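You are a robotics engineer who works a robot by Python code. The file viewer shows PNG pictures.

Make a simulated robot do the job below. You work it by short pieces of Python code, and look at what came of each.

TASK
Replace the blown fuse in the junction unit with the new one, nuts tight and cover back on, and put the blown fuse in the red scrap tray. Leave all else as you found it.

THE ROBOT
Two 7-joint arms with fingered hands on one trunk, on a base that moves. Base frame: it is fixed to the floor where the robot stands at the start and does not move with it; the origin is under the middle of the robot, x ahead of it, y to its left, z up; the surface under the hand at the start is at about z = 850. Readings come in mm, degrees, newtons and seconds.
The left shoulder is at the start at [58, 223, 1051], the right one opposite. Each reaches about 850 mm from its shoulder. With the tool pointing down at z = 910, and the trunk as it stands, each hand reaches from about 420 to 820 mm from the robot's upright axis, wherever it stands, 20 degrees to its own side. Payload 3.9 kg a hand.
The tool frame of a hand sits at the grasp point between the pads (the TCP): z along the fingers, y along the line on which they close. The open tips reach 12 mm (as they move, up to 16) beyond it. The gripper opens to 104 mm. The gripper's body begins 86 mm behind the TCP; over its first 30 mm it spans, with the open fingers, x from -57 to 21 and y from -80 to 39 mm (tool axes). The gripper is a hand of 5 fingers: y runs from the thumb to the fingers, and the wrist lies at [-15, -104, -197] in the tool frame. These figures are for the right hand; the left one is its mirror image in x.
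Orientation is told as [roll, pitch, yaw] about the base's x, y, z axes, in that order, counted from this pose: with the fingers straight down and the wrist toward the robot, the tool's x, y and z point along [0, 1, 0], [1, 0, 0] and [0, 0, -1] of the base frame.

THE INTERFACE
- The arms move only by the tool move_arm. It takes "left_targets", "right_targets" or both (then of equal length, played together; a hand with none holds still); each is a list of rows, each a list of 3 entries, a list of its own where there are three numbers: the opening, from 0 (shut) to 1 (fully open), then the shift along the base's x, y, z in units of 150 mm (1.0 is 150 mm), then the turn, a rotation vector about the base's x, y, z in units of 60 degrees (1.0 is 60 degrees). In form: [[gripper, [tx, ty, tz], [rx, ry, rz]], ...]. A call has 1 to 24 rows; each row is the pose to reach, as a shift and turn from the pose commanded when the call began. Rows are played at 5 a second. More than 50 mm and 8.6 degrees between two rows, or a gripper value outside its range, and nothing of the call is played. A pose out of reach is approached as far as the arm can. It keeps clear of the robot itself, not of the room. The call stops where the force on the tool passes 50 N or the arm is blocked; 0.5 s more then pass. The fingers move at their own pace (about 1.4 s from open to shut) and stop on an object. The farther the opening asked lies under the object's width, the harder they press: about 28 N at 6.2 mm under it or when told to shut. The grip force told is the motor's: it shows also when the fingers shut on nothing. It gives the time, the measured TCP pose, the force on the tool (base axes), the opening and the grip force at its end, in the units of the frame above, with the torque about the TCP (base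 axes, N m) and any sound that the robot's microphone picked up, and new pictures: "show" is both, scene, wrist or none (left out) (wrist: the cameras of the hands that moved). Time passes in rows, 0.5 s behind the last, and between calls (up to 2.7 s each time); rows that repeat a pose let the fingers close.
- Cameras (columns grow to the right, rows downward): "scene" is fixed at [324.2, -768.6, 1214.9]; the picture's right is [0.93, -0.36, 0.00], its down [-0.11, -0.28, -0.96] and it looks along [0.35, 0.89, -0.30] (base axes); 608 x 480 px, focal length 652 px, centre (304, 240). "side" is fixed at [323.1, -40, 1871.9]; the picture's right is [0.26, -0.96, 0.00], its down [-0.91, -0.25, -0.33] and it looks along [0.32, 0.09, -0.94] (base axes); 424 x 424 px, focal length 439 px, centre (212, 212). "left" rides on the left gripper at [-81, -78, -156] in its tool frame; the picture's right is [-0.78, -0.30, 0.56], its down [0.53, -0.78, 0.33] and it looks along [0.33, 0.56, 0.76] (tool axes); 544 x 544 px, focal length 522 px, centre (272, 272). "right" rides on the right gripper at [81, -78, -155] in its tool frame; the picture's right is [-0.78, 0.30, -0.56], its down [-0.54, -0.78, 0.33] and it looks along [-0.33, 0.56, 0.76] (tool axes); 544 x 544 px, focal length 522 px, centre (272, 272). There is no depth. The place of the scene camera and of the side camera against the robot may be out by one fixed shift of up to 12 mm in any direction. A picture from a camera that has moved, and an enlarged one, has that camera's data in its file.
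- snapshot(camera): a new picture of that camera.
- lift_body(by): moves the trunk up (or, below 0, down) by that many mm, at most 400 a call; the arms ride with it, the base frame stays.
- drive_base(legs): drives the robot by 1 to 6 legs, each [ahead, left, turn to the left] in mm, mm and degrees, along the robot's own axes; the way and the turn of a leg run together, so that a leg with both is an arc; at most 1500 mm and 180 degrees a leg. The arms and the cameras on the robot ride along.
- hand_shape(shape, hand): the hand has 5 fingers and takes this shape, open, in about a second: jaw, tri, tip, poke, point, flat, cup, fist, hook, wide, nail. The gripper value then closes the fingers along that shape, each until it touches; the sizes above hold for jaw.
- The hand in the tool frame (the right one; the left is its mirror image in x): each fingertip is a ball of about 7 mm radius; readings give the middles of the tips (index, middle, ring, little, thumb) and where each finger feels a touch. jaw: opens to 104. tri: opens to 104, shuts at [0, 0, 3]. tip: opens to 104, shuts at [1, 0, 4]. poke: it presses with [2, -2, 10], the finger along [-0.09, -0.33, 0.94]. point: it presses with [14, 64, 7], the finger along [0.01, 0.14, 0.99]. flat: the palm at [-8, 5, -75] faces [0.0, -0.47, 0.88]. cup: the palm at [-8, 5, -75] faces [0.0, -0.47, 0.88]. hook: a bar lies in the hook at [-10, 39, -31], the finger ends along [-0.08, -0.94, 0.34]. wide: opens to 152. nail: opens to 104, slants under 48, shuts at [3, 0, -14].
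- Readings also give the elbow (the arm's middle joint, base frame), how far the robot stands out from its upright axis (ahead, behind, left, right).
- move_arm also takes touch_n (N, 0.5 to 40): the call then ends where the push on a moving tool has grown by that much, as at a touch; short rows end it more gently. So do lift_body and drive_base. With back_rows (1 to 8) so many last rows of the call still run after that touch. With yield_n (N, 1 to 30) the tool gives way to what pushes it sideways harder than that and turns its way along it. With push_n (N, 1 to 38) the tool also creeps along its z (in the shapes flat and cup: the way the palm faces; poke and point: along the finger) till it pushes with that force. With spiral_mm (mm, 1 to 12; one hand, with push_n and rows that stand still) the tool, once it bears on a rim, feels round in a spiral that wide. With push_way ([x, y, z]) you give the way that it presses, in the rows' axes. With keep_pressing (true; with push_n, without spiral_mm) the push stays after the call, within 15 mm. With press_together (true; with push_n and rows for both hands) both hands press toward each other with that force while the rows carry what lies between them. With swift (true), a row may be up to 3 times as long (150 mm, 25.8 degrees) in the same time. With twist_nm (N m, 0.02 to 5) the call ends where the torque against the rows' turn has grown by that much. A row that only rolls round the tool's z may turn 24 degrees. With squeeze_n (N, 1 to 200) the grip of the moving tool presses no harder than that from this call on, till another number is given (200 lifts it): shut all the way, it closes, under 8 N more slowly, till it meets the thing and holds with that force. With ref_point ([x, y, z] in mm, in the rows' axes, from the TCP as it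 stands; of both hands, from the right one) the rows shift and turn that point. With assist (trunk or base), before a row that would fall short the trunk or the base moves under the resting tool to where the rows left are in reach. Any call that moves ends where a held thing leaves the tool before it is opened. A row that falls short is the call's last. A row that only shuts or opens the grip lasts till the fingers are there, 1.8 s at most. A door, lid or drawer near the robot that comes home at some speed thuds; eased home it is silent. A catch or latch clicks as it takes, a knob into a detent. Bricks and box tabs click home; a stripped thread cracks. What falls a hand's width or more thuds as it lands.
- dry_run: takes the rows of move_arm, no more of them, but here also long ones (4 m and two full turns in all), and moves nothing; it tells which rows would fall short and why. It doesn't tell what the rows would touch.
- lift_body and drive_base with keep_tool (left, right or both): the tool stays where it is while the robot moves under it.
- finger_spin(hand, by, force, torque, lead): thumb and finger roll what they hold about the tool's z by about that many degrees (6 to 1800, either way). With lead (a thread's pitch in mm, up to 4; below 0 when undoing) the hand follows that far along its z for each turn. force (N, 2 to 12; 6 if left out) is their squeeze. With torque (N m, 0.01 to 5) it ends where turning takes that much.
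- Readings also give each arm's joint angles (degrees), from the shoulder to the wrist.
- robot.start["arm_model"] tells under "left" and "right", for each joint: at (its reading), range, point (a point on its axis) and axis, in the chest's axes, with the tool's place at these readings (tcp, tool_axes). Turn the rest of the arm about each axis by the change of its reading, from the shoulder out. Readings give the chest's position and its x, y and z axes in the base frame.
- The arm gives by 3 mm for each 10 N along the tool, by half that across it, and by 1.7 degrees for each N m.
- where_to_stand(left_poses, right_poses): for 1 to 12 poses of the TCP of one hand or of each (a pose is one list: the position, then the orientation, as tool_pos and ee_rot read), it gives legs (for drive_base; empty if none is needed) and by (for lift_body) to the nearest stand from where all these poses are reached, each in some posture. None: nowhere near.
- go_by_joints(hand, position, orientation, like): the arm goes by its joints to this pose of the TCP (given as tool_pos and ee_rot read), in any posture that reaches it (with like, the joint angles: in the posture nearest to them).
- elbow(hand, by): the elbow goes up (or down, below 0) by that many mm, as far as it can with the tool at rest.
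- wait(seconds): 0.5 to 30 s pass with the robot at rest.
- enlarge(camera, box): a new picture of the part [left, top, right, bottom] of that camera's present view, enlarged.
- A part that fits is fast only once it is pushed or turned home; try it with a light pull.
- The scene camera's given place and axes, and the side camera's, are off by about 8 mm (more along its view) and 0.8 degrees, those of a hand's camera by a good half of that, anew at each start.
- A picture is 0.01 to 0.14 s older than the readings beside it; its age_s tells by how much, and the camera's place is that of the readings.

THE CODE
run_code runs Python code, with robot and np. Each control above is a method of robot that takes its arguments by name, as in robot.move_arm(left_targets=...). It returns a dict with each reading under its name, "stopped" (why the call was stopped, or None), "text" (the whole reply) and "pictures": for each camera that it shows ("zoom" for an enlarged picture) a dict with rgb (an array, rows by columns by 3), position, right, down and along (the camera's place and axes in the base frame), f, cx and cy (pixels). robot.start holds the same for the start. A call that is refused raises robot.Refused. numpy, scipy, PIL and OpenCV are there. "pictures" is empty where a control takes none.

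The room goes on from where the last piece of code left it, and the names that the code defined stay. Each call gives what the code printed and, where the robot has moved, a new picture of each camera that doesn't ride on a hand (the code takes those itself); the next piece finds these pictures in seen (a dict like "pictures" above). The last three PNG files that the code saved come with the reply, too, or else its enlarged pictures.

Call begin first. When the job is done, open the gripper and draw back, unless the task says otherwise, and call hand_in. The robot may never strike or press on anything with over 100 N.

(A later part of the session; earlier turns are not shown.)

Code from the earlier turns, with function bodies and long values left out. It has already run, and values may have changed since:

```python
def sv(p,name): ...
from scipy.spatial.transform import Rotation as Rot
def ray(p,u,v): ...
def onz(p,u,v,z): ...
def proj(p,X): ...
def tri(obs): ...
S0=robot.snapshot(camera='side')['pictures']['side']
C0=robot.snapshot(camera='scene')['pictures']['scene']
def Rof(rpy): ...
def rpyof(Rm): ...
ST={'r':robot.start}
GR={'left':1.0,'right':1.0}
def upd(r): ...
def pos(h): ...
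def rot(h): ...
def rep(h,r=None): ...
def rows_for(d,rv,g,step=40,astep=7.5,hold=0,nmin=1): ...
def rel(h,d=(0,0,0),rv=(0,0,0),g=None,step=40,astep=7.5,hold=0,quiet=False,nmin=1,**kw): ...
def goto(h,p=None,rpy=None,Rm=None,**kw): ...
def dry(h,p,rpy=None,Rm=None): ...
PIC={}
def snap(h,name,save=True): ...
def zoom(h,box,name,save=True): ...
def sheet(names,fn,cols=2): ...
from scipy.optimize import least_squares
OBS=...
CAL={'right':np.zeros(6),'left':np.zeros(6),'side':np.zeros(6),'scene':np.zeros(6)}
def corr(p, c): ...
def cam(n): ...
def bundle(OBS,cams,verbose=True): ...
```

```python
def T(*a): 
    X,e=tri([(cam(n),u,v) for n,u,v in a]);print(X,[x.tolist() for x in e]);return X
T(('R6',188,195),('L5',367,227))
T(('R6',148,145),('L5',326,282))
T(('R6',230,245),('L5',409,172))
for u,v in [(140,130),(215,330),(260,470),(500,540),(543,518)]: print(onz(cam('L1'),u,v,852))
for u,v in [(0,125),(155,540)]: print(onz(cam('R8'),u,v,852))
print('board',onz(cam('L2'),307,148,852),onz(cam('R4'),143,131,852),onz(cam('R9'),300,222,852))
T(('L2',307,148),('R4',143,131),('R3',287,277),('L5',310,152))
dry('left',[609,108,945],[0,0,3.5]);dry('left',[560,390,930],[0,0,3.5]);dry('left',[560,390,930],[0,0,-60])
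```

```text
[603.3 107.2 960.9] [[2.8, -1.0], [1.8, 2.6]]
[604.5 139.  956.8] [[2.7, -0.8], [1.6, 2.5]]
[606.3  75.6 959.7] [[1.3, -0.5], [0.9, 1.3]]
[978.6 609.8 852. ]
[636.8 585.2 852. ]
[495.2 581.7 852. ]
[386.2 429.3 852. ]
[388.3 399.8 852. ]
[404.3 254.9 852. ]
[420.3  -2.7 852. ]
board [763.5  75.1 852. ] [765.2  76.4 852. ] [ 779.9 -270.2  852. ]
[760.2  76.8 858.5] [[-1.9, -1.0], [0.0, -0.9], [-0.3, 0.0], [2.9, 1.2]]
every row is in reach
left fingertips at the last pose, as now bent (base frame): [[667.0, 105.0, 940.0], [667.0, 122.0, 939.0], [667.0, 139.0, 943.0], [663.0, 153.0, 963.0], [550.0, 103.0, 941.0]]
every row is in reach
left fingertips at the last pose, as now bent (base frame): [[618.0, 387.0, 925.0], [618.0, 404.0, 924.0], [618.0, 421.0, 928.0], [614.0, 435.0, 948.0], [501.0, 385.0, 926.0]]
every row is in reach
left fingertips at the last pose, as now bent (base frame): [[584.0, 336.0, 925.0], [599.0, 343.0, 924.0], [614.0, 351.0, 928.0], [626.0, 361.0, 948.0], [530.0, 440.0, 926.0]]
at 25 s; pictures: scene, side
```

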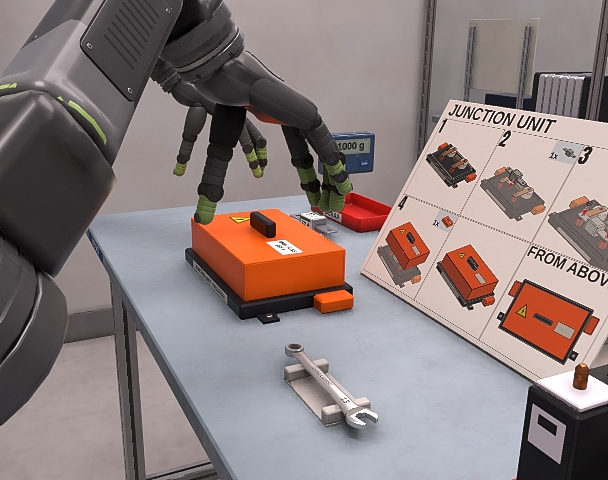

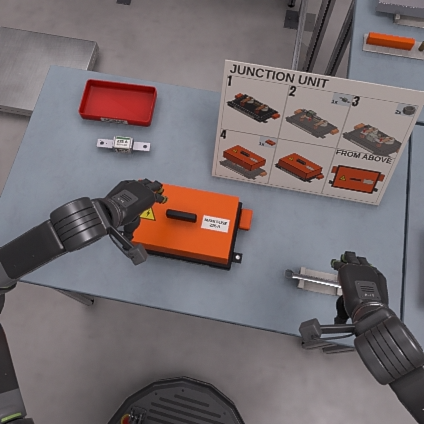

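```python
goto('left',[608,106,1000],[0,0,3.4],g=0.5,hold=2)
goto('left',[608,106,950],[0,0,3.4],touch_n=6)
snap('left','L6'); print(ST['r']['text'])
```

```text
left t 26.6 pos [608.3, 102.4, 997.3] rot [0.5, -0.4, 3.8] F [-0.3, -1.5, -0.9] M [-0.01, -0.01, 0.04] w 46.8 g 0.0 stop None
left t 29.0 pos [608.5, 107.9, 951.2] rot [0.0, 0.0, 3.3] F [-0.4, 0.9, -0.1] M [-0.03, -0.02, -0.01] w 51.1 g 0.1 stop None
t: 29.0
left_tool_pos: [608.5, 107.9, 951.2]
left_ee_rot: [0.0, 0.0, 3.3]
left_wrist_force: [-0.4, 0.9, -0.1]
left_moment: [-0.03, -0.02, -0.01]
left_grip_width: 51.1
left_grasp_force: 0.1
left_shape: jaw
left_fingertips: [[-5.7, 33.3, 4.0], [10.6, 33.2, 4.6], [26.6, 33.5, 0.1], [42.6, 36.2, -12.1], [0.4, -32.7, 2.9]]
left_joint angles: [96.1, 27.9, -66.7, 92.4, 53.8, -94.2, 58.9]
left_elbow: [357.1, 358.8, 1040.4]
right_tool_pos: [500.1, -230.2, 1059.0]
right_ee_rot: [0.1, -0.1, 10.1]
right_wrist_force: [-0.6, 0.1, 1.6]
right_moment: [0.01, -0.01, -0.05]
right_grip_width: 103.8
right_grasp_force: 0.1
right_shape: jaw
right_fingertips: [[6.5, 58.9, 3.6], [-11.2, 59.1, 3.9], [-27.4, 59.7, 0.6], [-43.0, 57.0, -19.0], [0.0, -59.6, 1.9]]
right_joint angles: [109.5, 54.0, -61.8, 108.9, -99.0, 95.6, -137.6]
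right_elbow: [261.4, -478.8, 1093.3]
left joints allow a turn about the tool's z of: [120.0, -100.0]
trunk travel left (down, up): [-175.0, 216.0]
robot x, y, heading: [1.1, 0.3, -0.0]
stands out: [675.0, 424.0, 435.0, 555.0]
chest position: [21.5, 0.4, 1055.1]
chest axes: [[0.9853, 0.0001, -0.1706], [0.0, 1.0, 0.0007], [0.1706, -0.0007, 0.9853]]
at 29 s; pictures: scene, side, L6.png
```

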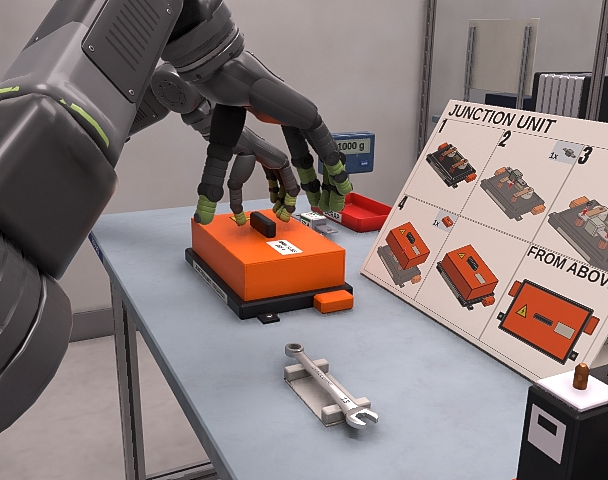

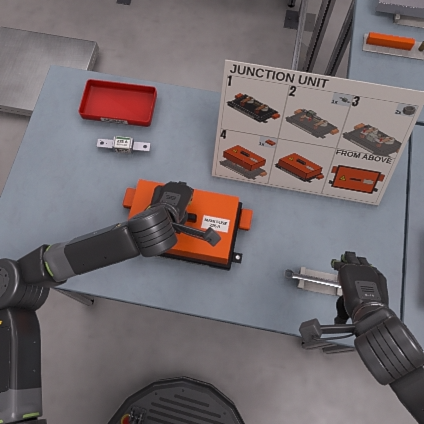

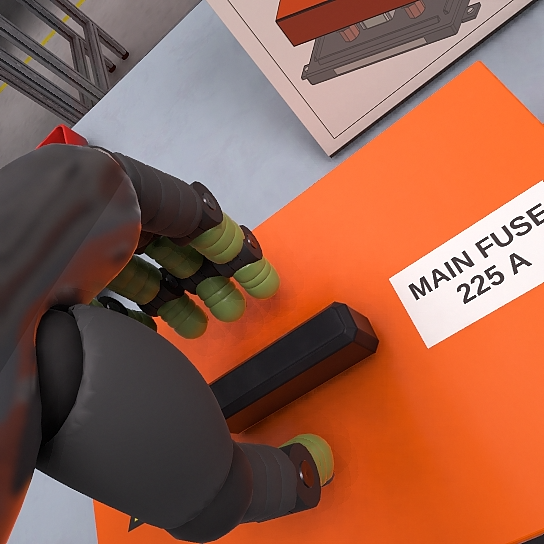

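```python
def settle(s=0.5):
    return upd(robot.wait(seconds=s))
_goto=goto
def goto(h,*a,**k):
    settle(); return _goto(h,*a,**k)
def tips(h):
    return pos(h)+np.array(ST['r'][h+'_fingertips'])@rot(h).T
goto('left',[608,105,951],[0,0,3.4])
r=rel('left',[0,0,-14],step=2,touch_n=3);print(r['text'][:600]); print(tips('left'))
```

```text
left t 30.0 pos [607.6, 105.2, 951.0] rot [0.0, 0.0, 3.4] F [0.6, 0.5, -0.1] M [0.01, -0.03, 0.06] w 51.1 g 0.1 stop None
left t 32.0 pos [607.3, 104.7, 936.1] rot [0.1, -0.2, 3.4] F [1.2, 0.6, 0.8] M [0.01, 0.01, -0.02] w 51.4 g 0.1 stop None
t: 32.0
left_tool_pos: [607.3, 104.7, 936.1]
left_ee_rot: [0.1, -0.2, 3.4]
left_wrist_force: [1.2, 0.6, 0.8]
left_moment: [0.01, 0.01, -0.02]
left_grip_width: 51.4
left_grasp_force: 0.1
left_shape: jaw
left_fingertips: [[-5.7, 34.0, 3.6], [10.6, 33.2, 4.6], [26.6, 33.5, 0.1], [42.6, 36.2, -12.1], [0.4, -32.7, 2.9]]
left_touch: [[-10.9, 36.1, 11.6], [7.3, 31.7, 12.0], -, -, [-4.4, -36.8, 11.3]]
left_joint angles: [94.6, 28.0, -67.2, 93.2, 52.5, -93.3, 59.8]
left_elbow: [356.7, 358.8, 1032.2]
right_tool_pos: [500.0, -230.3, 1059.1]
right_ee_rot: [0.1, -0.1, 10.1]
right_wrist_force: [0.3, 0.3, 0.
[[641.6 101.  932.6]
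 [639.8 117.3 931.6]
 [639.2 133.2 936.2]
 [640.9 149.3 948.4]
 [574.6 103.2 933.1]]
at 32 s; pictures: scene, side
```

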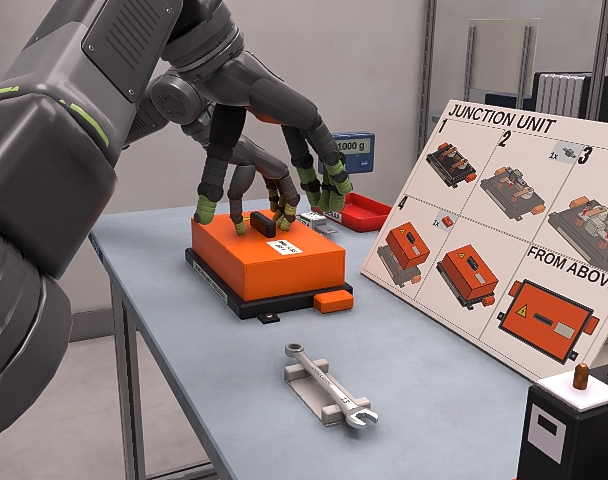

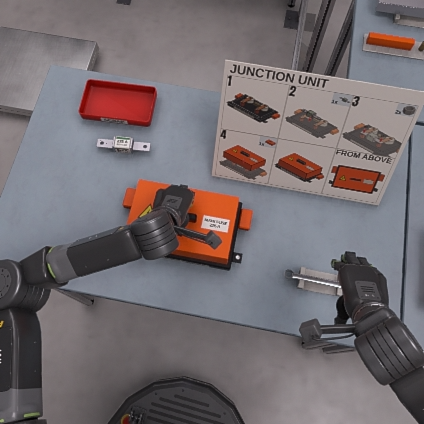

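```python
ZK={k:924.5 for k in ['t1','t2','t3','l1','l2','l3','l4','cFL','cFR','cNL','cNR']}
def bundle(OBS,cams,verbose=True):
    names=sorted({k for o in OBS.values() for k in o if sum(k in oo for oo in OBS.values())>=2})
    X0=np.array([tri([(cam(n),*o[k]) for n,o in OBS.items() if k in o])[0] for k in names])
    ims=list(OBS)
    def res(x,show=False):
        C={h:x[6*i:6*i+6] for i,h in enumerate(cams)};o0=6*len(cams)
        E=x[o0:o0+6*len(ims)].reshape(-1,6);X=x[o0+6*len(ims):].reshape(-1,3)
        out=[]
        for j,n in enumerate(ims):
            h=PIC[n]['h'];q=corr(corr(PIC[n],C.get(h,CAL[h])),E[j])
            ks=[k for k in OBS[n] if k in names]
            e=proj(q,X[[names.index(k) for k in ks]])-np.array([OBS[n][k] for k in ks])
            e=e/(max(1,PIC[n]['f']/1000))
            if show: print(n,'rms',np.sqrt((e**2).mean()).round(2),'max',ks[np.abs(e).max(1).argmax()],np.abs(e).max().round(1),np.round(E[j],2).tolist())
            out.append(e.ravel()/0.7)
            out.append(E[j]/(np.array([.3,.3,.3,.08,.08,.08])*(1 if PIC[n].get('settled') else 3)))
        for h in cams: out.append(C[h]/(np.array([3,3,3,.4,.4,.4])*(1 if h in('left','right') else 2.5)))
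        out.append(np.array([(X[names.index(k),2]-z)/0.5 for k,z in ZK.items() if k in names]))
        return np.concatenate(out)
    x0=np.concatenate([CAL[h] for h in cams]+[np.zeros(6*len(ims)),X0.ravel()])
    s=least_squares(res,x0,loss='soft_l1',f_scale=2)
    res(s.x,verbose)
    cov=np.linalg.inv(s.jac.T@s.jac);sd=np.sqrt(np.diag(cov))
    for i,h in enumerate(cams):
        CAL[h]=s.x[6*i:6*i+6];print(h,np.round(CAL[h],2).tolist(),'sd',np.round(sd[6*i:6*i+6],2).tolist())
    o=6*len(cams)+6*len(ims)
    P={k:s.x[o+3*i:o+3*i+3] for i,k in enumerate(names)}
    if verbose:
        for i,k in enumerate(names): print(k,P[k],sd[o+3*i:o+3*i+3])
    return P
OBS['L6']=dict(l1=(428,348),l2=(388,278),cFR=(479,60))
P=bundle(OBS,['right','left'])
rel('left',[0,0,4])
r=rel('left',g=0.0,hold=3,squeeze_n=30);print(r['text'][:500])
snap('left','L7')
```

```text
R2 rms 0.38 max l3 1.2 [0.12, 0.49, -0.41, -0.06, -0.06, -0.01]
R3 rms 0.44 max l3 1.0 [0.12, -0.85, -0.58, 0.04, -0.05, 0.12]
R4 rms 0.75 max cNR 1.7 [0.31, -0.23, 0.85, 0.09, 0.15, -0.12]
R5 rms 0.79 max t2 2.4 [0.08, 0.03, -0.2, 0.04, -0.08, 0.03]
R6 rms 0.43 max hR 1.1 [-0.85, -0.09, 0.3, 0.18, 0.07, 0.04]
R7 rms 0.4 max hR 1.0 [0.29, 0.59, 0.31, -0.02, 0.09, 0.07]
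R8 rms 0.22 max hR 0.4 [-0.11, 0.02, 0.16, -0.06, -0.04, -0.12]
L0 rms 0.47 max t3 1.2 [0.19, 0.14, -0.06, 0.0, -0.19, 0.1]
L1 rms 0.15 max hL 0.2 [-0.1, 0.0, 0.05, -0.01, -0.08, 0.02]
L2 rms 0.63 max cNL 1.7 [0.18, -0.55, -0.05, 0.16, -0.23, 0.1]
L3 rms 0.98 max hR 1.6 [-2.36, -0.06, 0.47, 0.01, 0.06, -0.02]
L4 rms 0.6 max l3 1.0 [0.4, -0.28, -0.44, -0.14, 0.09, 0.03]
L5 rms 1.01 max l3 2.8 [-0.13, 0.44, 0.44, 0.01, 0.26, -0.0]
R0 rms 0.07 max ring 0.1 [-0.21, 0.2, -0.12, -0.09, -0.1, 0.01]
R1 rms 0.06 max ring 0.1 [0.05, -0.2, 0.04, 0.09, 0.02, 0.02]
R9 rms 0.05 max ring 0.1 [0.16, 0.03, 0.06, -0.01, 0.08, -0.01]
L6 rms 0.46 max l2 1.0 [1.14, 0.38, 0.06, -0.14, 0.23, -0.12]
right [0.37, 0.16, 5.45, 0.63, 0.23, 0.09] sd [1.27, 1.3, 1.47, 0.21, 0.2, 0.21]
left [0.87, 0.89, 9.69, -0.29, 0.38, 0.36] sd [1.21, 1.28, 1.34, 0.21, 0.22, 0.21]
cFL [676.4 233.6 924.4] [1.7 1.4 0.5]
cFR [692.2  -5.4 924.4] [1.7 1.5 0.5]
cNL [527.  222.9 924.1] [1.3 1.2 0.5]
cNR [543.1 -15.6 924.5] [1.3 1.4 0.5]
hL [771.3 375.6 865.1] [3.1 2.2 1.8]
hR [789.4 264.1 865.8] [2.7 1.9 1.5]
l1 [598.4  59.7 924.5] [1.3 1.2 0.4]
l2 [628.4  61.8 924.4] [1.4 1.2 0.4]
l3 [632.2   1.2 924.7] [1.5 1.4 0.5]
l4 [602.6  -0.3 924.7] [1.4 1.3 0.4]
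ring [ 558.  -157.6  872.2] [2.8 2.  6.9]
sL [550.7 247.7 856.3] [1.7 1.4 1.6]
sR [572.6 -37.7 849.7] [3.5 1.9 7.6]
t1 [584.7 207.3 924.6] [1.4 1.2 0.4]
t2 [625.6 188.7 924.5] [1.5 1.3 0.4]
t3 [587.2 164.2 925.1] [1.3 1.2 0.5]
left t 32.6 pos [606.8, 106.2, 939.8] rot [0.1, -0.1, 3.4] F [0.1, 0.0, 0.0] M [-0.02, 0.02, 0.02] w 52.1 g 0.0 stop None
left t 35.5 pos [606.7, 105.9, 940.0] rot [-0.1, -0.1, 2.9] F [0.7, 1.2, -0.2] M [-0.05, -0.03, -0.17] w 10.4 g 28.6 stop None
t: 35.5
left_tool_pos: [606.7, 105.9, 940.0]
left_ee_rot: [-0.1, -0.1, 2.9]
left_wrist_force: [0.7, 1.2, -0.2]
left_mean force: [0.82, 0.14, 0.28]
left_moment: [-0.05, -0.03, -0.17]
left_grip_width: 10.4
left_grasp_force: 28.6
left_shape: jaw
left_fingertips: [[-4.2, 14.3, 4.9], [10.7, 13.7, 3.2], [27.0, 13.8, 0.3], [43.6, 12.1, -12.4], [-0.6, -10.8, 2.0]]
left_touch: [[-4.4, 10.0, 4.1], [9.5, 9.5, 4.0], [27.7, 10.0, -1.2], [40.4, 9.3, -9.8], [-0.7, -5.3, 2.2]]
left_joint angles: [94.8, 28.0, -6
at 36 s; pictures: scene, side, L7.png
```

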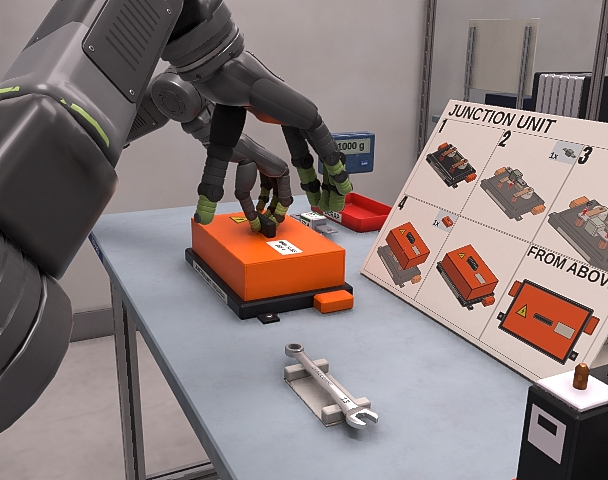

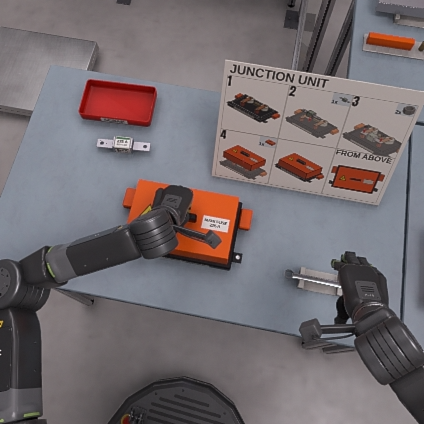

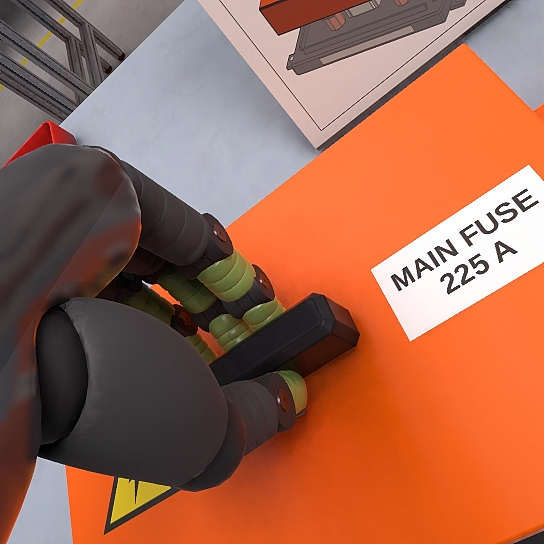

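```python
rel('left',g=0.45,hold=1)
rel('left',[0,0,12])
r=upd(robot.hand_shape(shape='tri',hand='left'));GR['left']=1.0;print(r['left_fingertips'])
rel('left',g=0.45,hold=1);print(ST['r']['left_fingertips'])
goto('left',[609,108,940],[0,0,3.6],touch_n=5)
r=rel('left',g=0.0,hold=3,squeeze_n=30);print(r['text'][:500])
snap('left','L7');COV0=(pos('left'),rot('left'))
```

```text
left t 37.3 pos [606.2, 106.2, 939.9] rot [-0.1, -0.1, 3.3] F [-0.7, -0.3, -0.6] M [0.01, -0.01, -0.01] w 46.0 g 0.1 stop None
left t 37.9 pos [608.1, 106.6, 952.8] rot [-0.1, -0.1, 3.3] F [0.1, -0.3, 0.2] M [0.03, 0.0, 0.0] w 46.0 g 0.1 stop None
[[-8.0, 58.5, 3.0], [8.8, 58.1, 3.7], [24.7, -6.9, -50.8], [35.7, -8.5, -56.9], [0.2, -58.4, 2.1]]
left t 40.6 pos [608.1, 106.6, 952.5] rot [-0.1, -0.1, 3.3] F [0.3, -0.3, -0.1] M [0.01, -0.01, -0.02] w 45.7 g 0.0 stop None
[[-7.7, 31.1, 4.1], [8.9, 29.8, 4.4], [24.9, -7.4, -54.7], [35.7, -8.1, -62.2], [0.1, -30.9, 2.4]]
left t 42.1 pos [608.8, 106.5, 940.3] rot [0.0, 0.1, 3.9] F [0.0, -0.1, 1.2] M [0.0, 0.0, -0.02] w 46.1 g 0.1 stop None
left t 44.7 pos [611.2, 105.9, 939.6] rot [0.0, 0.0, 3.8] F [3.0, -0.9, -0.7] M [0.0, -0.06, 0.05] w 9.4 g 27.9 stop None
t: 44.7
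left_tool_pos: [611.2, 105.9, 939.6]
left_ee_rot: [0.0, 0.0, 3.8]
left_wrist_force: [3.0, -0.9, -0.7]
left_mean force: [1.23, -0.02, 0.23]
left_moment: [0.0, -0.06, 0.05]
left_grip_width: 9.4
left_grasp_force: 27.9
left_shape: tri
left_fingertips: [[-8.8, 12.1, 3.8], [11.2, 12.7, 3.7], [23.9, -6.8, -63.0], [36.4, -8.5, -68.7], [-0.4, -11.5, 3.1]]
left_touch: [[-8.4, 7.8, 3.7], [10.7, 7.4, 3.6], -, -, [0.4, -7.2, 2.3]]
left_joint angles: [94.7, 27.7, -66.8, 92.7, 52.4, -93.8, 59.7]
left_e
at 45 s; pictures: scene, side, L7.png
```

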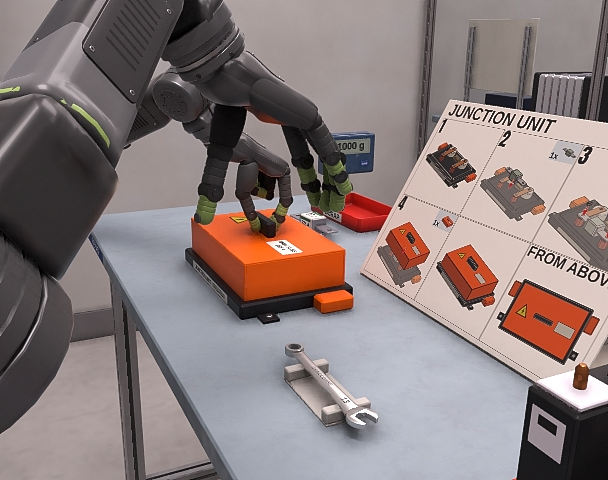

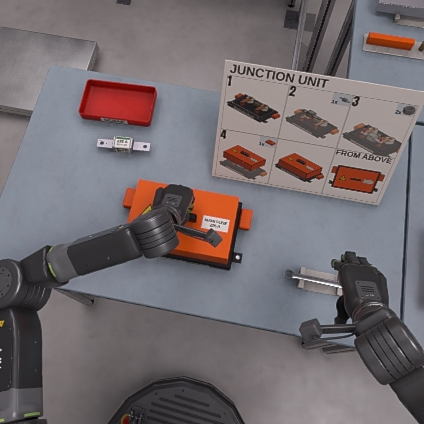

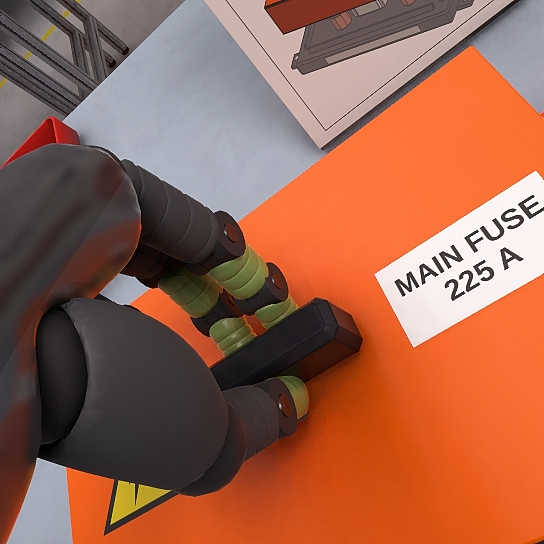

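```python
r=rel('left',[0,0,12],step=2,touch_n=18,hold=2);print(r['text'][:450])
snap('left','L8')
```

```text
left t 46.6 pos [608.5, 107.1, 951.3] rot [0.0, 0.1, 3.8] F [0.0, 0.8, -3.3] M [0.0, 0.01, 0.02] w 8.8 g 28.1 stop None
t: 46.6
left_tool_pos: [608.5, 107.1, 951.3]
left_ee_rot: [0.0, 0.1, 3.8]
left_wrist_force: [0.0, 0.8, -3.3]
left_mean force: [0.11, -0.05, -2.41]
left_moment: [0.0, 0.01, 0.02]
left_grip_width: 8.8
left_grasp_force: 28.1
left_shape: tri
left_fingertips: [[-9.9, 12.0, 4.1], [10.7, 12.5, 4.2], [25.4, -5.3, -66.1], [36.7, -6.1, -71.1], [-0.4, -11.5, 3.1]]
left_touch: [[-10.0, 7.7, 3.7], [11.5, 7.8, 4.0], -, -, [-0.1, -7.9, 2.9]]
left_joint angles:
at 47 s; pictures: scene, side, L8.png
```

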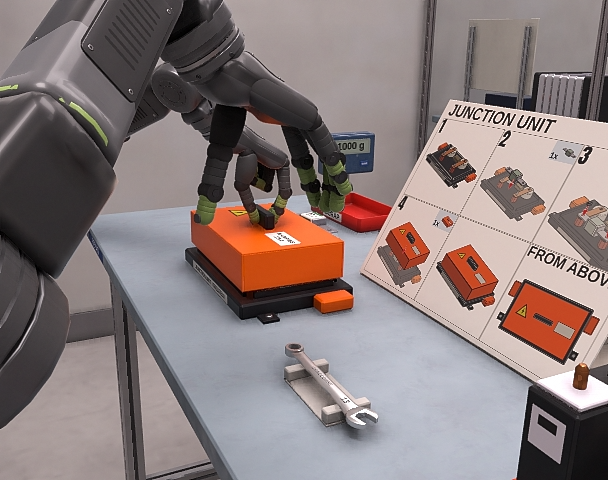

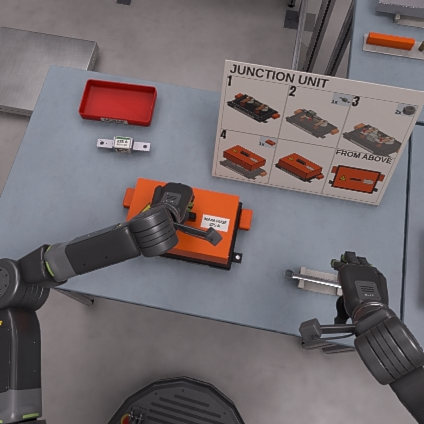

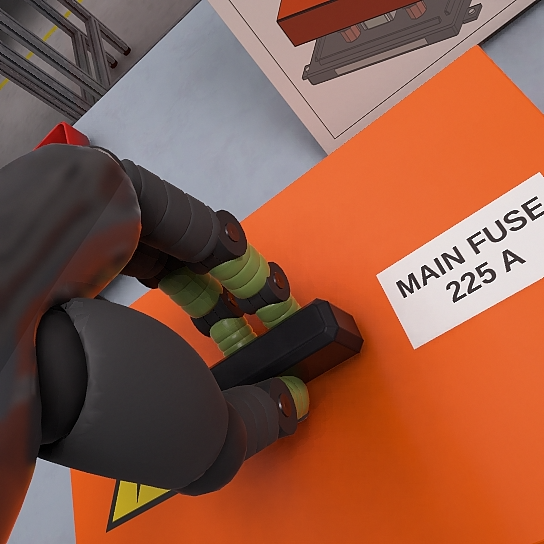

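```python
r=rel('left',[0,0,75],step=8,touch_n=6)
if not r['stopped']:
    goto('left',[560,435,1026],step=25)
    goto('left',[560,435,940],step=25)
snap('left','L9')
```

```text
left t 50.2 pos [607.9, 107.0, 1026.2] rot [0.0, 0.1, 3.8] F [1.1, -0.1, -2.8] M [0.02, -0.01, 0.02] w 8.6 g 28.2 stop None
left t 54.7 pos [559.7, 434.7, 1026.6] rot [0.0, 0.2, 3.8] F [-0.2, 0.4, -2.5] M [0.02, 0.01, 0.01] w 7.6 g 28.0 stop None
left t 56.5 pos [561.7, 434.8, 941.7] rot [0.0, 0.2, 3.8] F [-0.7, -0.6, -2.3] M [0.04, -0.01, 0.02] w 7.3 g 27.5 stop None
at 56 s; pictures: scene, side, L9.png
```

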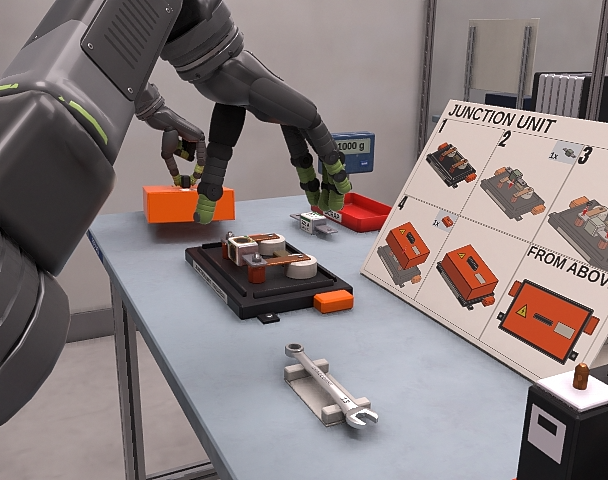

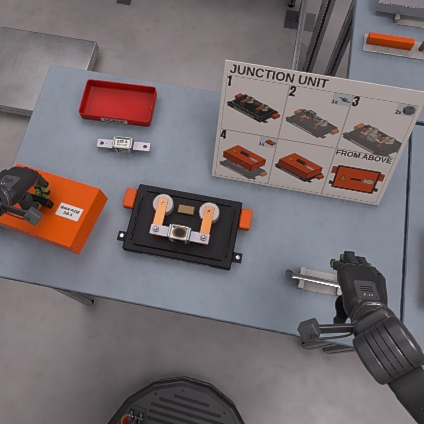

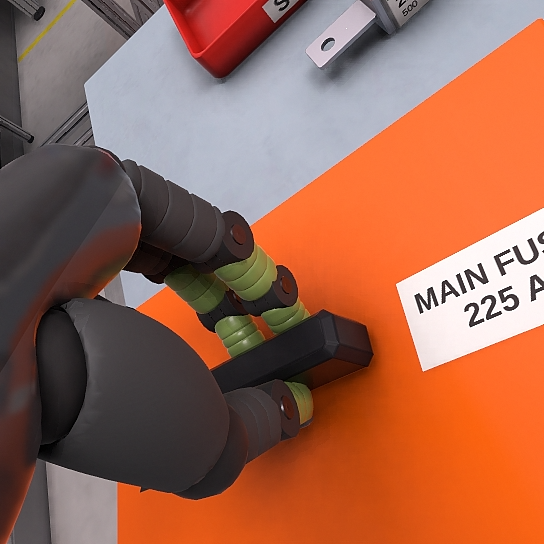

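```python
r=rel('left',[0,0,-45],step=4,touch_n=3.5);print(r['text'][:450])
if r['stopped']:
    COV1=(pos('left'),rot('left'))
    rel('left',g=0.45,hold=1)
    rel('left',[0,0,50],step=15)
snap('left','L10')
zoom('side',[120,170,260,280],'b');zoom('scene',[190,205,350,325],'c')
```

```text
left t 58.6 pos [561.5, 433.5, 918.4] rot [-0.2, 0.1, 3.6] F [0.0, 0.2, -0.3] M [0.1, -0.08, -0.07] w 8.7 g 27.9 stop stopped in row 8 (left hand): the force on the tool changed by as much as was asked; the commanded pose now lies on the row's line, as far along as the tool got
t: 58.6
left_tool_pos: [561.5, 433.5, 918.4]
left_ee_rot: [-0.2, 0.1, 3.6]
left_wrist_force: [0.0, 0.2, -0.3]
left_moment: [0.1, -0.08, -0.07]
left_grip_width: 8.7
left_grasp_force: 27.9
left_shape: tri
left_fingertips: [[-9.9, 9.2, 3.3], [7.3, 12.9, 3.7], [25.3, -5.0, -64.9], [36.7, -6.1, -71.1], [1.1, -12.4, 2.9]]
left_touch: [[-8.7, 6.0, 3.5], [8.9, 8.5, 3.2], -, -, [-0.4, -8.6, 2.5]]
left_joint angles: [81.6, 70.7, -54.8, 94.4, 70.3, -74.7, 2
left t 61.1 pos [560.4, 434.3, 917.6] rot [-0.2, 0.2, 3.6] F [0.7, 0.2, 0.8] M [0.0, 0.02, -0.01] w 46.9 g 0.1 stop None
left t 62.3 pos [559.8, 434.9, 967.9] rot [-0.3, 0.2, 3.6] F [0.6, 1.0, -0.1] M [0.04, -0.01, 0.01] w 46.9 g 0.1 stop None
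at 62 s; pictures: scene, side, L10.png, b.png, c.png
```

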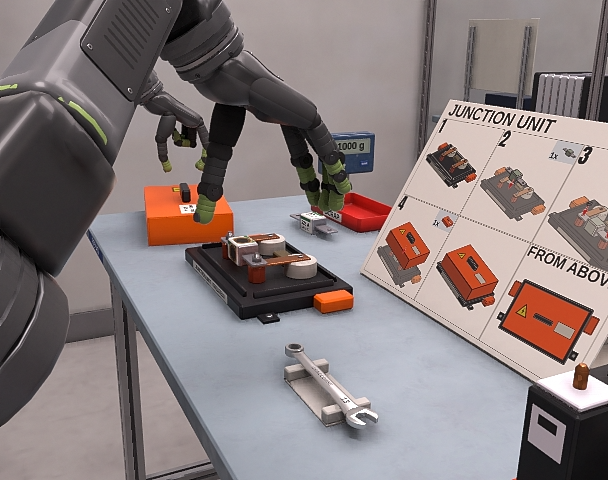

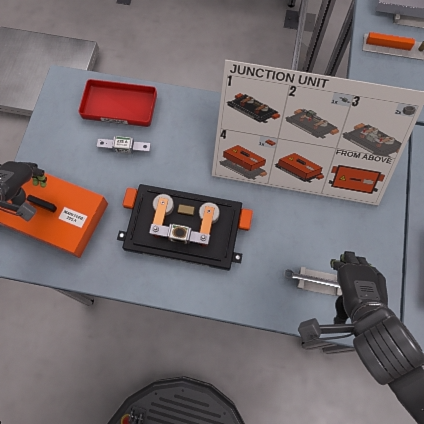

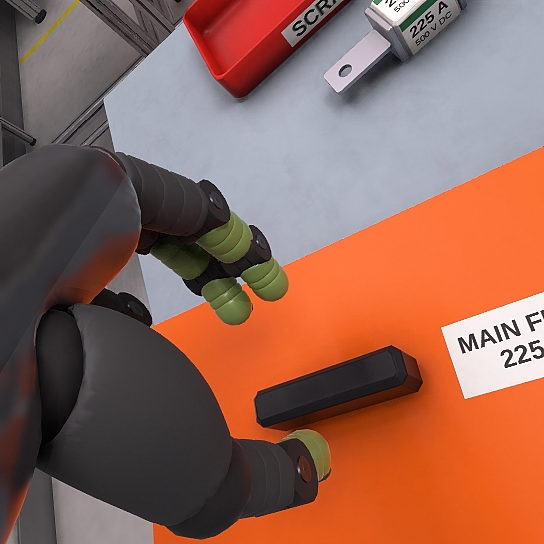

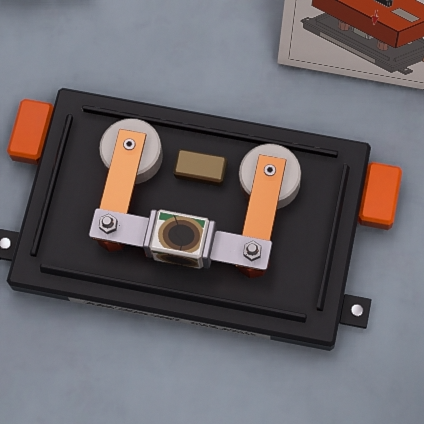

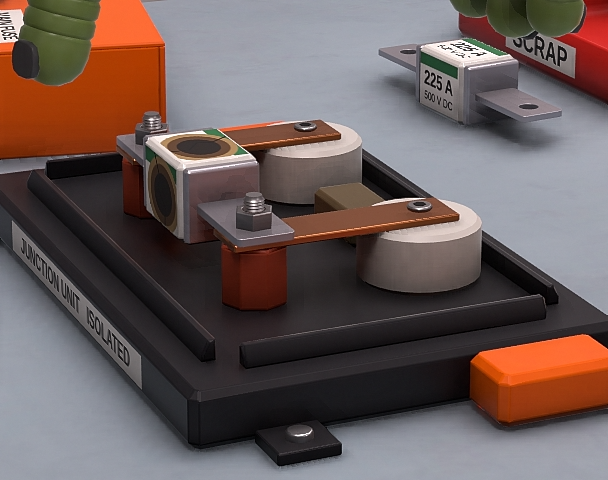

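```python
goto('left',[540,420,1040],[0,0,0])
def snapS(h,name,save=False):
    settle(0.8);p=snap(h,name,save);p['settled']=True;return p
goto('right',[500,-20,1030],[0,0,20])
goto('right',[530,40,960],[0,0,20]);snapS('right','R10')
goto('right',[520,60,970],[0,0,60]);snapS('right','R11')
goto('right',[560,20,960],[0,0,-10]);snapS('right','R12')
goto('right',[540,110,970],[0,0,15]);snapS('right','R13')
sheet(['R10','R11','R12','R13'],'a.png')
```

```text
left t 63.7 pos [540.6, 420.5, 1040.0] rot [0.1, 0.0, 0.2] F [0.7, 0.6, 0.0] M [-0.01, 0.01, 0.0] w 46.9 g 0.1 stop None
right t 66.1 pos [501.3, -20.4, 1029.4] rot [-0.1, -0.2, 20.0] F [0.2, 0.3, 0.6] M [0.03, 0.02, -0.01] w 103.8 g 0.0 stop None
right t 67.7 pos [527.1, 39.1, 961.3] rot [0.2, 0.1, 19.9] F [-0.5, -0.2, -0.6] M [-0.04, -0.02, 0.0] w 103.8 g 0.0 stop None
right t 70.8 pos [521.1, 59.3, 968.8] rot [-0.1, 0.1, 59.9] F [0.3, 0.2, 0.2] M [0.03, 0.0, 0.01] w 103.8 g 0.0 stop None
right t 74.6 pos [559.3, 21.4, 958.2] rot [-0.1, 0.2, -10.0] F [-0.2, -0.3, 0.1] M [0.0, 0.01, 0.01] w 103.8 g 0.0 stop None
right t 77.4 pos [540.4, 111.3, 967.4] rot [0.2, -0.1, 14.7] F [0.4, -1.1, 0.2] M [-0.01, 0.0, 0.04] w 103.8 g 0.1 stop None
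at 78 s; pictures: scene, side, a.png
```

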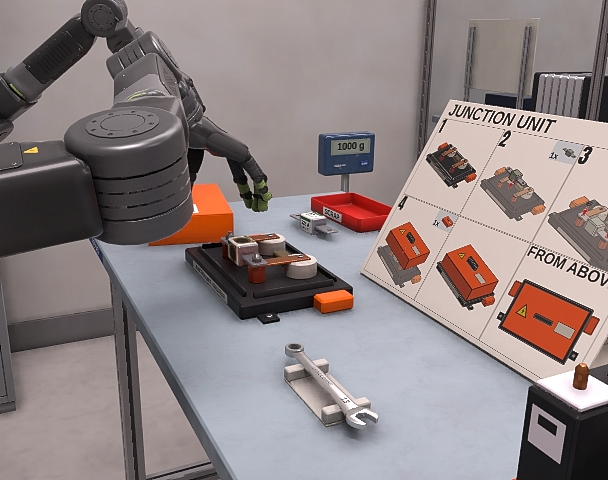

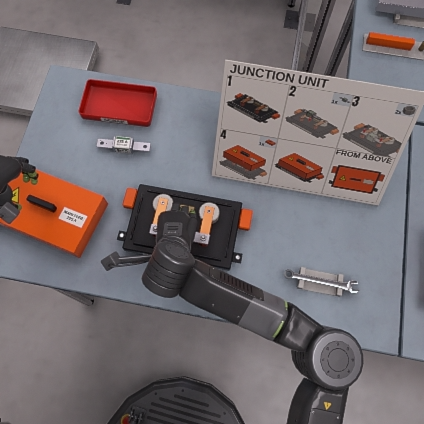

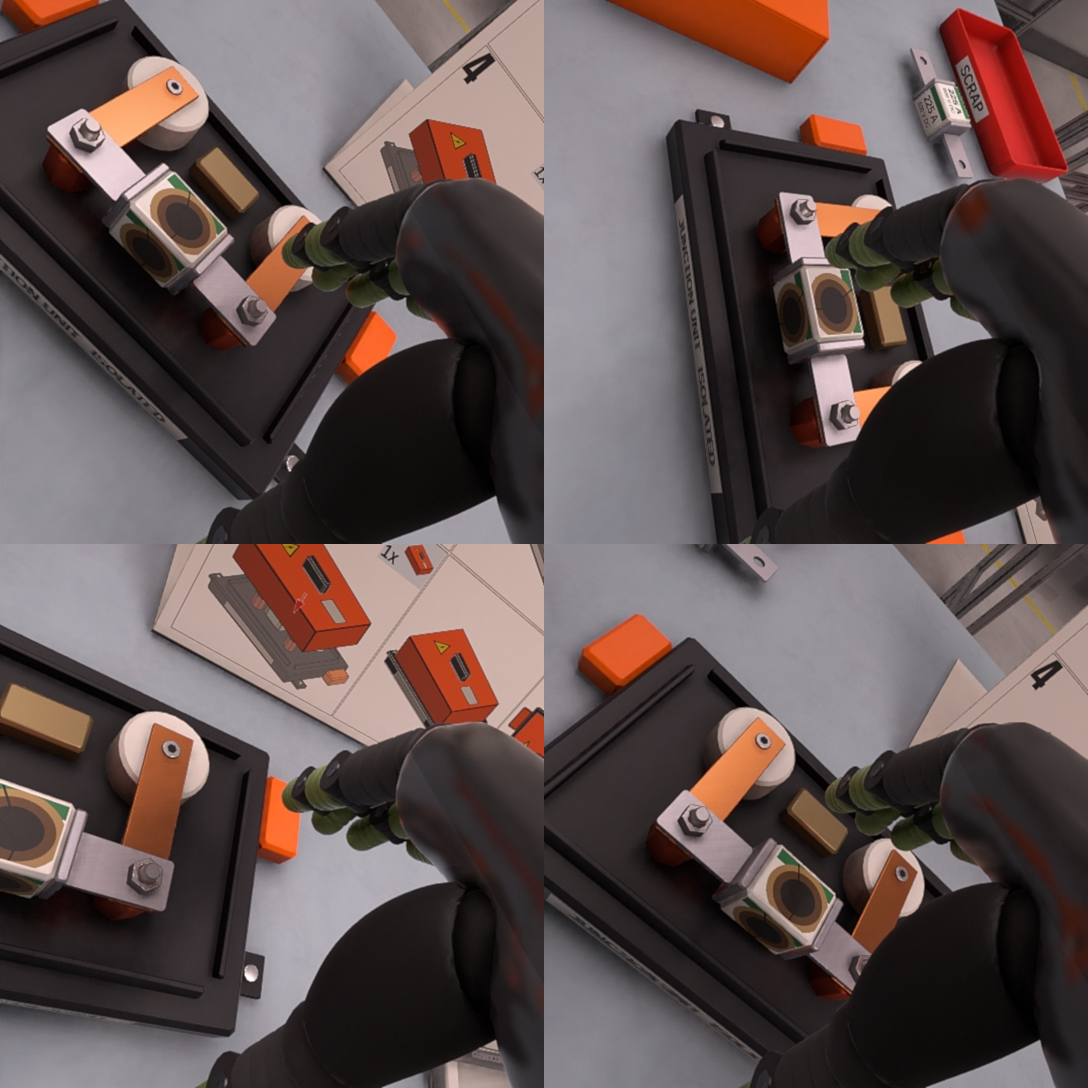

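```python
OBS['R10']=dict(stL=(93,130),stR=(259,311),bL=(174,87))
OBS['R11']=dict(stL=(265,207),stR=(308,412),hL=(379,60),hR=(419,165),sL=(174,121))
OBS['R12']=dict(stR=(152,327),bR=(171,205),sR=(251,429))
OBS['R13']=dict(stL=(158,273),bL=(220,197),bR=(358,330),hR=(215,18))
P=bundle(OBS,['right','left'],False)
for k in ['stL','stR','bL','bR','hL','hR','sL','sR']:print(k,P[k])
def zat(h,X,name,half=45,save=False):
    p=robot.snapshot(camera=h)['pictures'][h]
    c=proj(corr(p,CAL[h]),X)
    c=np.clip(c,half,np.array(p['rgb'].shape[1::-1])-half)
    z=zoom(h,[c[0]-half,c[1]-half,c[0]+half,c[1]+half],name,save);z['h']=h;z['settled']=True
    return z
zat('right',P['stL'],'Z1')
goto('right',[520,130,960],[0,0,60]);settle(0.8);zat('right',P['stL'],'Z2')
goto('right',[560,30,950],[0,0,-10]);settle(0.8);zat('right',P['stR'],'Z3')
goto('right',[535,20,950],[0,0,60]);settle(0.8);zat('right',P['stR'],'Z4')
sheet(['Z1','Z2','Z3','Z4'],'a.png')
```

```text
right [-0.27, -0.03, 7.22, 0.83, 0.19, 0.13] sd [1.09, 1.05, 1.04, 0.2, 0.18, 0.19]
left [0.84, 1.54, 10.52, -0.34, 0.29, 0.41] sd [1.1, 1.15, 1.1, 0.2, 0.2, 0.2]
stL [572.7 163.  912. ]
stR [581.4  51.9 910.1]
bL [637.9 168.3 903.7]
bR [646.8  57.9 902.1]
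hL [769.6 376.2 866.7]
hR [788.6 265.2 866.5]
sL [550.1 248.8 857.5]
sR [569.2 -34.2 856.8]
right t 80.5 pos [521.1, 129.4, 961.4] rot [-0.3, -0.1, 60.3] F [0.5, 0.0, -0.6] M [-0.02, 0.02, 0.02] w 103.8 g 0.1 stop None
right t 84.2 pos [558.7, 29.9, 951.7] rot [-0.1, 0.1, -10.2] F [-0.1, 0.2, 0.1] M [-0.02, 0.0, -0.01] w 103.8 g 0.0 stop None
right t 87.9 pos [536.1, 19.7, 949.7] rot [0.1, 0.5, 59.6] F [0.3, 0.5, 0.1] M [0.03, -0.01, 0.02] w 103.8 g 0.0 stop None
at 89 s; pictures: scene, side, a.png
```

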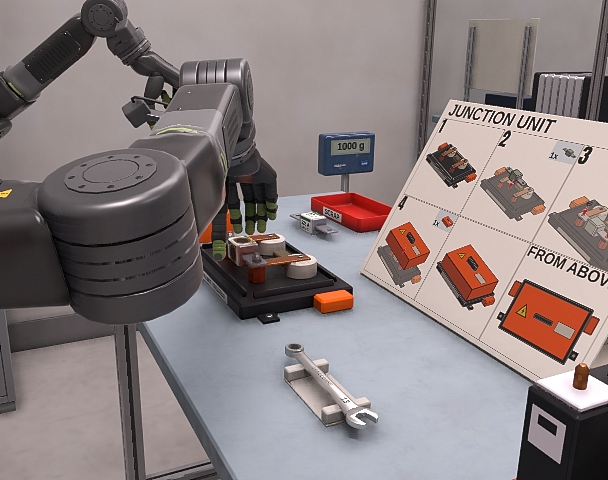

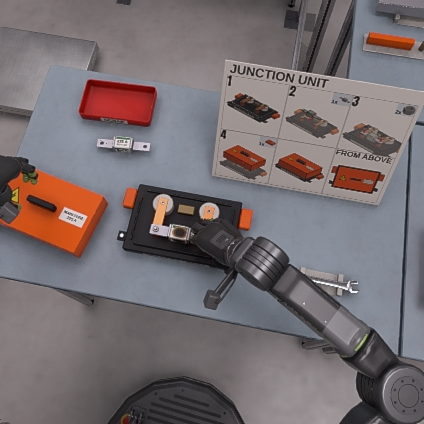

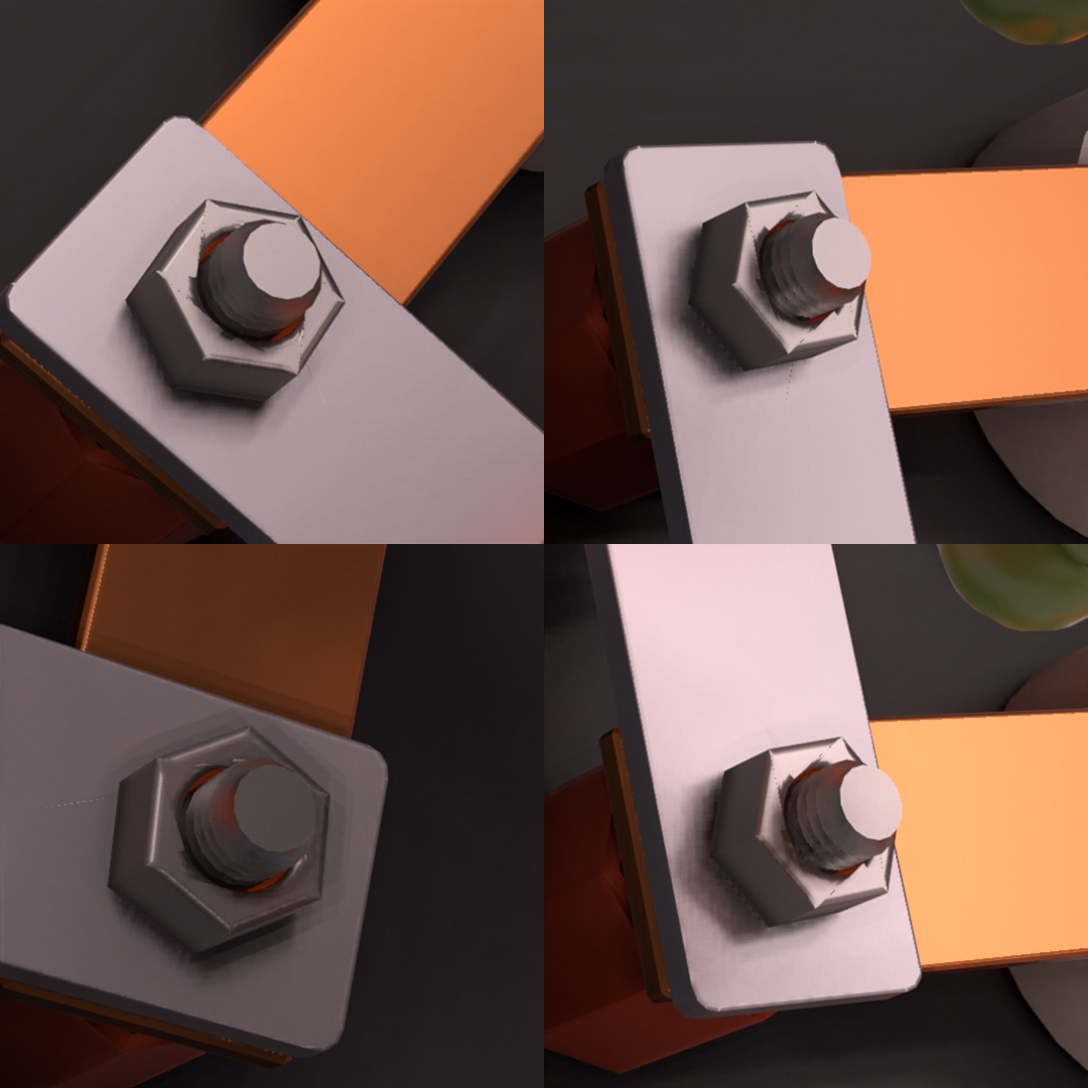

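```python
OBS['Z1']=dict(stL=(281,260));OBS['Z2']=dict(stL=(297,252));OBS['Z3']=dict(stR=(275,258));OBS['Z4']=dict(stR=(327,259))
P=bundle(OBS,['right','left'],False)
for k in ['stL','stR']:print(k,P[k])
NC={'Z1':[(208,201),(301,216),(343,300),(297,371),(207,358),(161,273)],
'Z2':[(205,204),(270,193),(312,335),(245,352),(192,285)],
'Z3':[(158,215),(247,185),(328,250),(320,352),(232,385),(150,318)],
'Z4':[(226,206),(296,194),(342,345),(273,361),(215,291)]}
def hexfit(n,pts,z):
    X=np.array([onz(cam(n),u,v,z)[:2] for u,v in pts])
    c0=X.mean(0)
    a=np.arctan2(*(X-c0).T[::-1]);a0=np.angle(np.exp(6j*a).mean())/6
    k=np.round((a-a0)/(np.pi/3))
    def f(x): 
        t=x[2]+k*np.pi/3; return (x[:2]+x[3]*np.c_[np.cos(t),np.sin(t)]-X).ravel()
    s=least_squares(f,[*c0,a0,7.3])
    print(n,'centre',s.x[:2],'corner angle',np.round(np.degrees(s.x[2])%60,1),'R',s.x[3].round(2),'res',np.abs(s.fun).max().round(2))
    return s.x
for n,k in (('Z1','stL'),('Z2','stL'),('Z3','stR'),('Z4','stR')):
    print('tip',onz(cam(n),*OBS[n][k],P[k][2]))
    for z in (903,905): hexfit(n,NC[n],z)
print(onz(cam('Z1'),172,117,898),onz(cam('Z1'),4,293,898),onz(cam('Z2'),80,150,898),onz(cam('Z2'),282,143,898))
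```

```text
right [-1.45, -0.1, 7.3, 0.92, 0.15, 0.15] sd [1.04, 0.99, 0.94, 0.2, 0.17, 0.18]
left [0.8, 2.33, 10.32, -0.37, 0.15, 0.42] sd [1.08, 1.13, 1.03, 0.2, 0.19, 0.19]
stL [572.8 164.6 911.9]
stR [582.   53.4 909.7]
tip [573.5 164.7 911.9]
Z1 centre [575.5 164.5] corner angle 10.4 R 7.4 res 0.17
Z1 centre [574.4 164.6] corner angle 10.4 R 7.33 res 0.16
tip [573.5 165.5 911.9]
Z2 centre [576.2 166.4] corner angle 10.0 R 7.32 res 0.14
Z2 centre [574.6 165.8] corner angle 10.0 R 7.25 res 0.14
tip [582.5  53.7 909.7]
Z3 centre [582.6  53.2] corner angle 10.3 R 7.33 res 0.14
Z3 centre [581.8  53.9] corner angle 10.3 R 7.25 res 0.14
tip [585.6  54.  909.7]
Z4 centre [586.4  54.5] corner angle 10.3 R 7.4 res 0.12
Z4 centre [584.8  53.9] corner angle 10.3 R 7.32 res 0.11
[584.2 178.3 898. ] [563.  176.9 898. ] [563.1 178.  898. ] [584.8 179.7 898. ]
at 89 s; pictures: none, as the robot has not moved
```

```python
stL=np.array([573.8,165.2]);stR=np.array([582.6,53.8])
def sp_pose(st,yaw,Lv=85,z=903):
    a=np.radians(yaw-90);return [st[0]+Lv*np.cos(a),st[1]+Lv*np.sin(a),z,0,0,yaw]
for y in (-90,-75,-60,-45):
    q=sp_pose(stL,y);print(y,q);r=dry('right',q[:3],q[3:])
print(robot.where_to_stand(right_poses=[sp_pose(stL,y) for y in (-90,-70,-45)])['text'])
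goto('right',[520,-60,1000],[0,0,20])
goto('right',[540,-235,950],[0,0,8]);snapS('right','R14')
goto('right',[515,-270,950],[0,0,50]);snapS('right','R15')
sheet(['R14','R15'],'a.png')
```

```text
-90 [np.float64(488.79999999999995), np.float64(165.2), 903, 0, 0, -90]
right hand would fall short: row 1 (row 1: the arm would meet the robot's body; short by 35.0 mm and 33.0 degrees; no clear posture reaches the last pose from here; it does with the base 71.0 mm ahead and 71.0 to the left; it does with the tool turned by [30.0, 0.0, 0.0] degrees about the base axes; with assist the robot looks for a place from which the rows are in reach)
right fingertips at the last pose, as now bent (base frame): [[495.0, 106.0, 901.0], [478.0, 105.0, 900.0], [461.0, 105.0, 904.0], [446.0, 107.0, 923.0], [489.0, 223.0, 902.0]]
-75 [np.float64(491.69630476542915), np.float64(143.2003811662857), 903, 0, 0, -75]
right hand would fall short: row 1 (row 1: the arm would meet the robot's body; short by 15.0 mm and 14.0 degrees; no clear posture reaches the last pose from here; it does with the base 71.0 mm ahead and 71.0 to the left; it does with the tool turned by [14.0, 4.0, 0.0] degrees about the base axes; with assist the robot looks for a place from which the rows are in reach)
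right fingertips at the last pose, as now bent (base frame): [[513.0, 88.0, 901.0], [497.0, 83.0, 900.0], [480.0, 78.0, 904.0], [465.0, 76.0, 923.0], [476.0, 199.0, 902.0]]
-60 [np.float64(500.1878406783227), np.float64(122.69999999999999), 903, 0, 0, -60]
every row is in reach
right fingertips at the last pose, as now bent (base frame): [[535.0, 75.0, 901.0], [520.0, 65.0, 900.0], [506.0, 57.0, 904.0], [492.0, 51.0, 923.0], [471.0, 173.0, 902.0]]
-45 [np.float64(513.6959235991434), np.float64(105.09592359914345), 903, 0, 0, -45]
every row is in reach
right fingertips at the last pose, as now bent (base frame): [[559.0, 68.0, 901.0], [548.0, 55.0, 900.0], [536.0, 43.0, 904.0], [524.0, 34.0, 923.0], [472.0, 146.0, 902.0]]
legs: [[150.0, 75.0, 0.0]]
by: 0.0
right t 90.8 pos [519.1, -61.0, 1000.5] rot [0.3, -0.5, 20.3] F [-0.1, 0.0, 0.6] M [0.01, -0.02, 0.01] w 103.8 g 0.0 stop None
right t 93.0 pos [540.6, -235.5, 950.8] rot [-0.3, 0.1, 8.1] F [0.3, 0.4, -0.6] M [-0.02, 0.01, 0.01] w 103.8 g 0.1 stop None
right t 95.7 pos [523.4, -254.6, 949.9] rot [-0.1, 0.1, 35.0] F [0.1, 0.7, 0.7] M [0.01, 0.01, -0.01] w 103.8 g 0.0 stop None
at 97 s; pictures: scene, side, a.png
```

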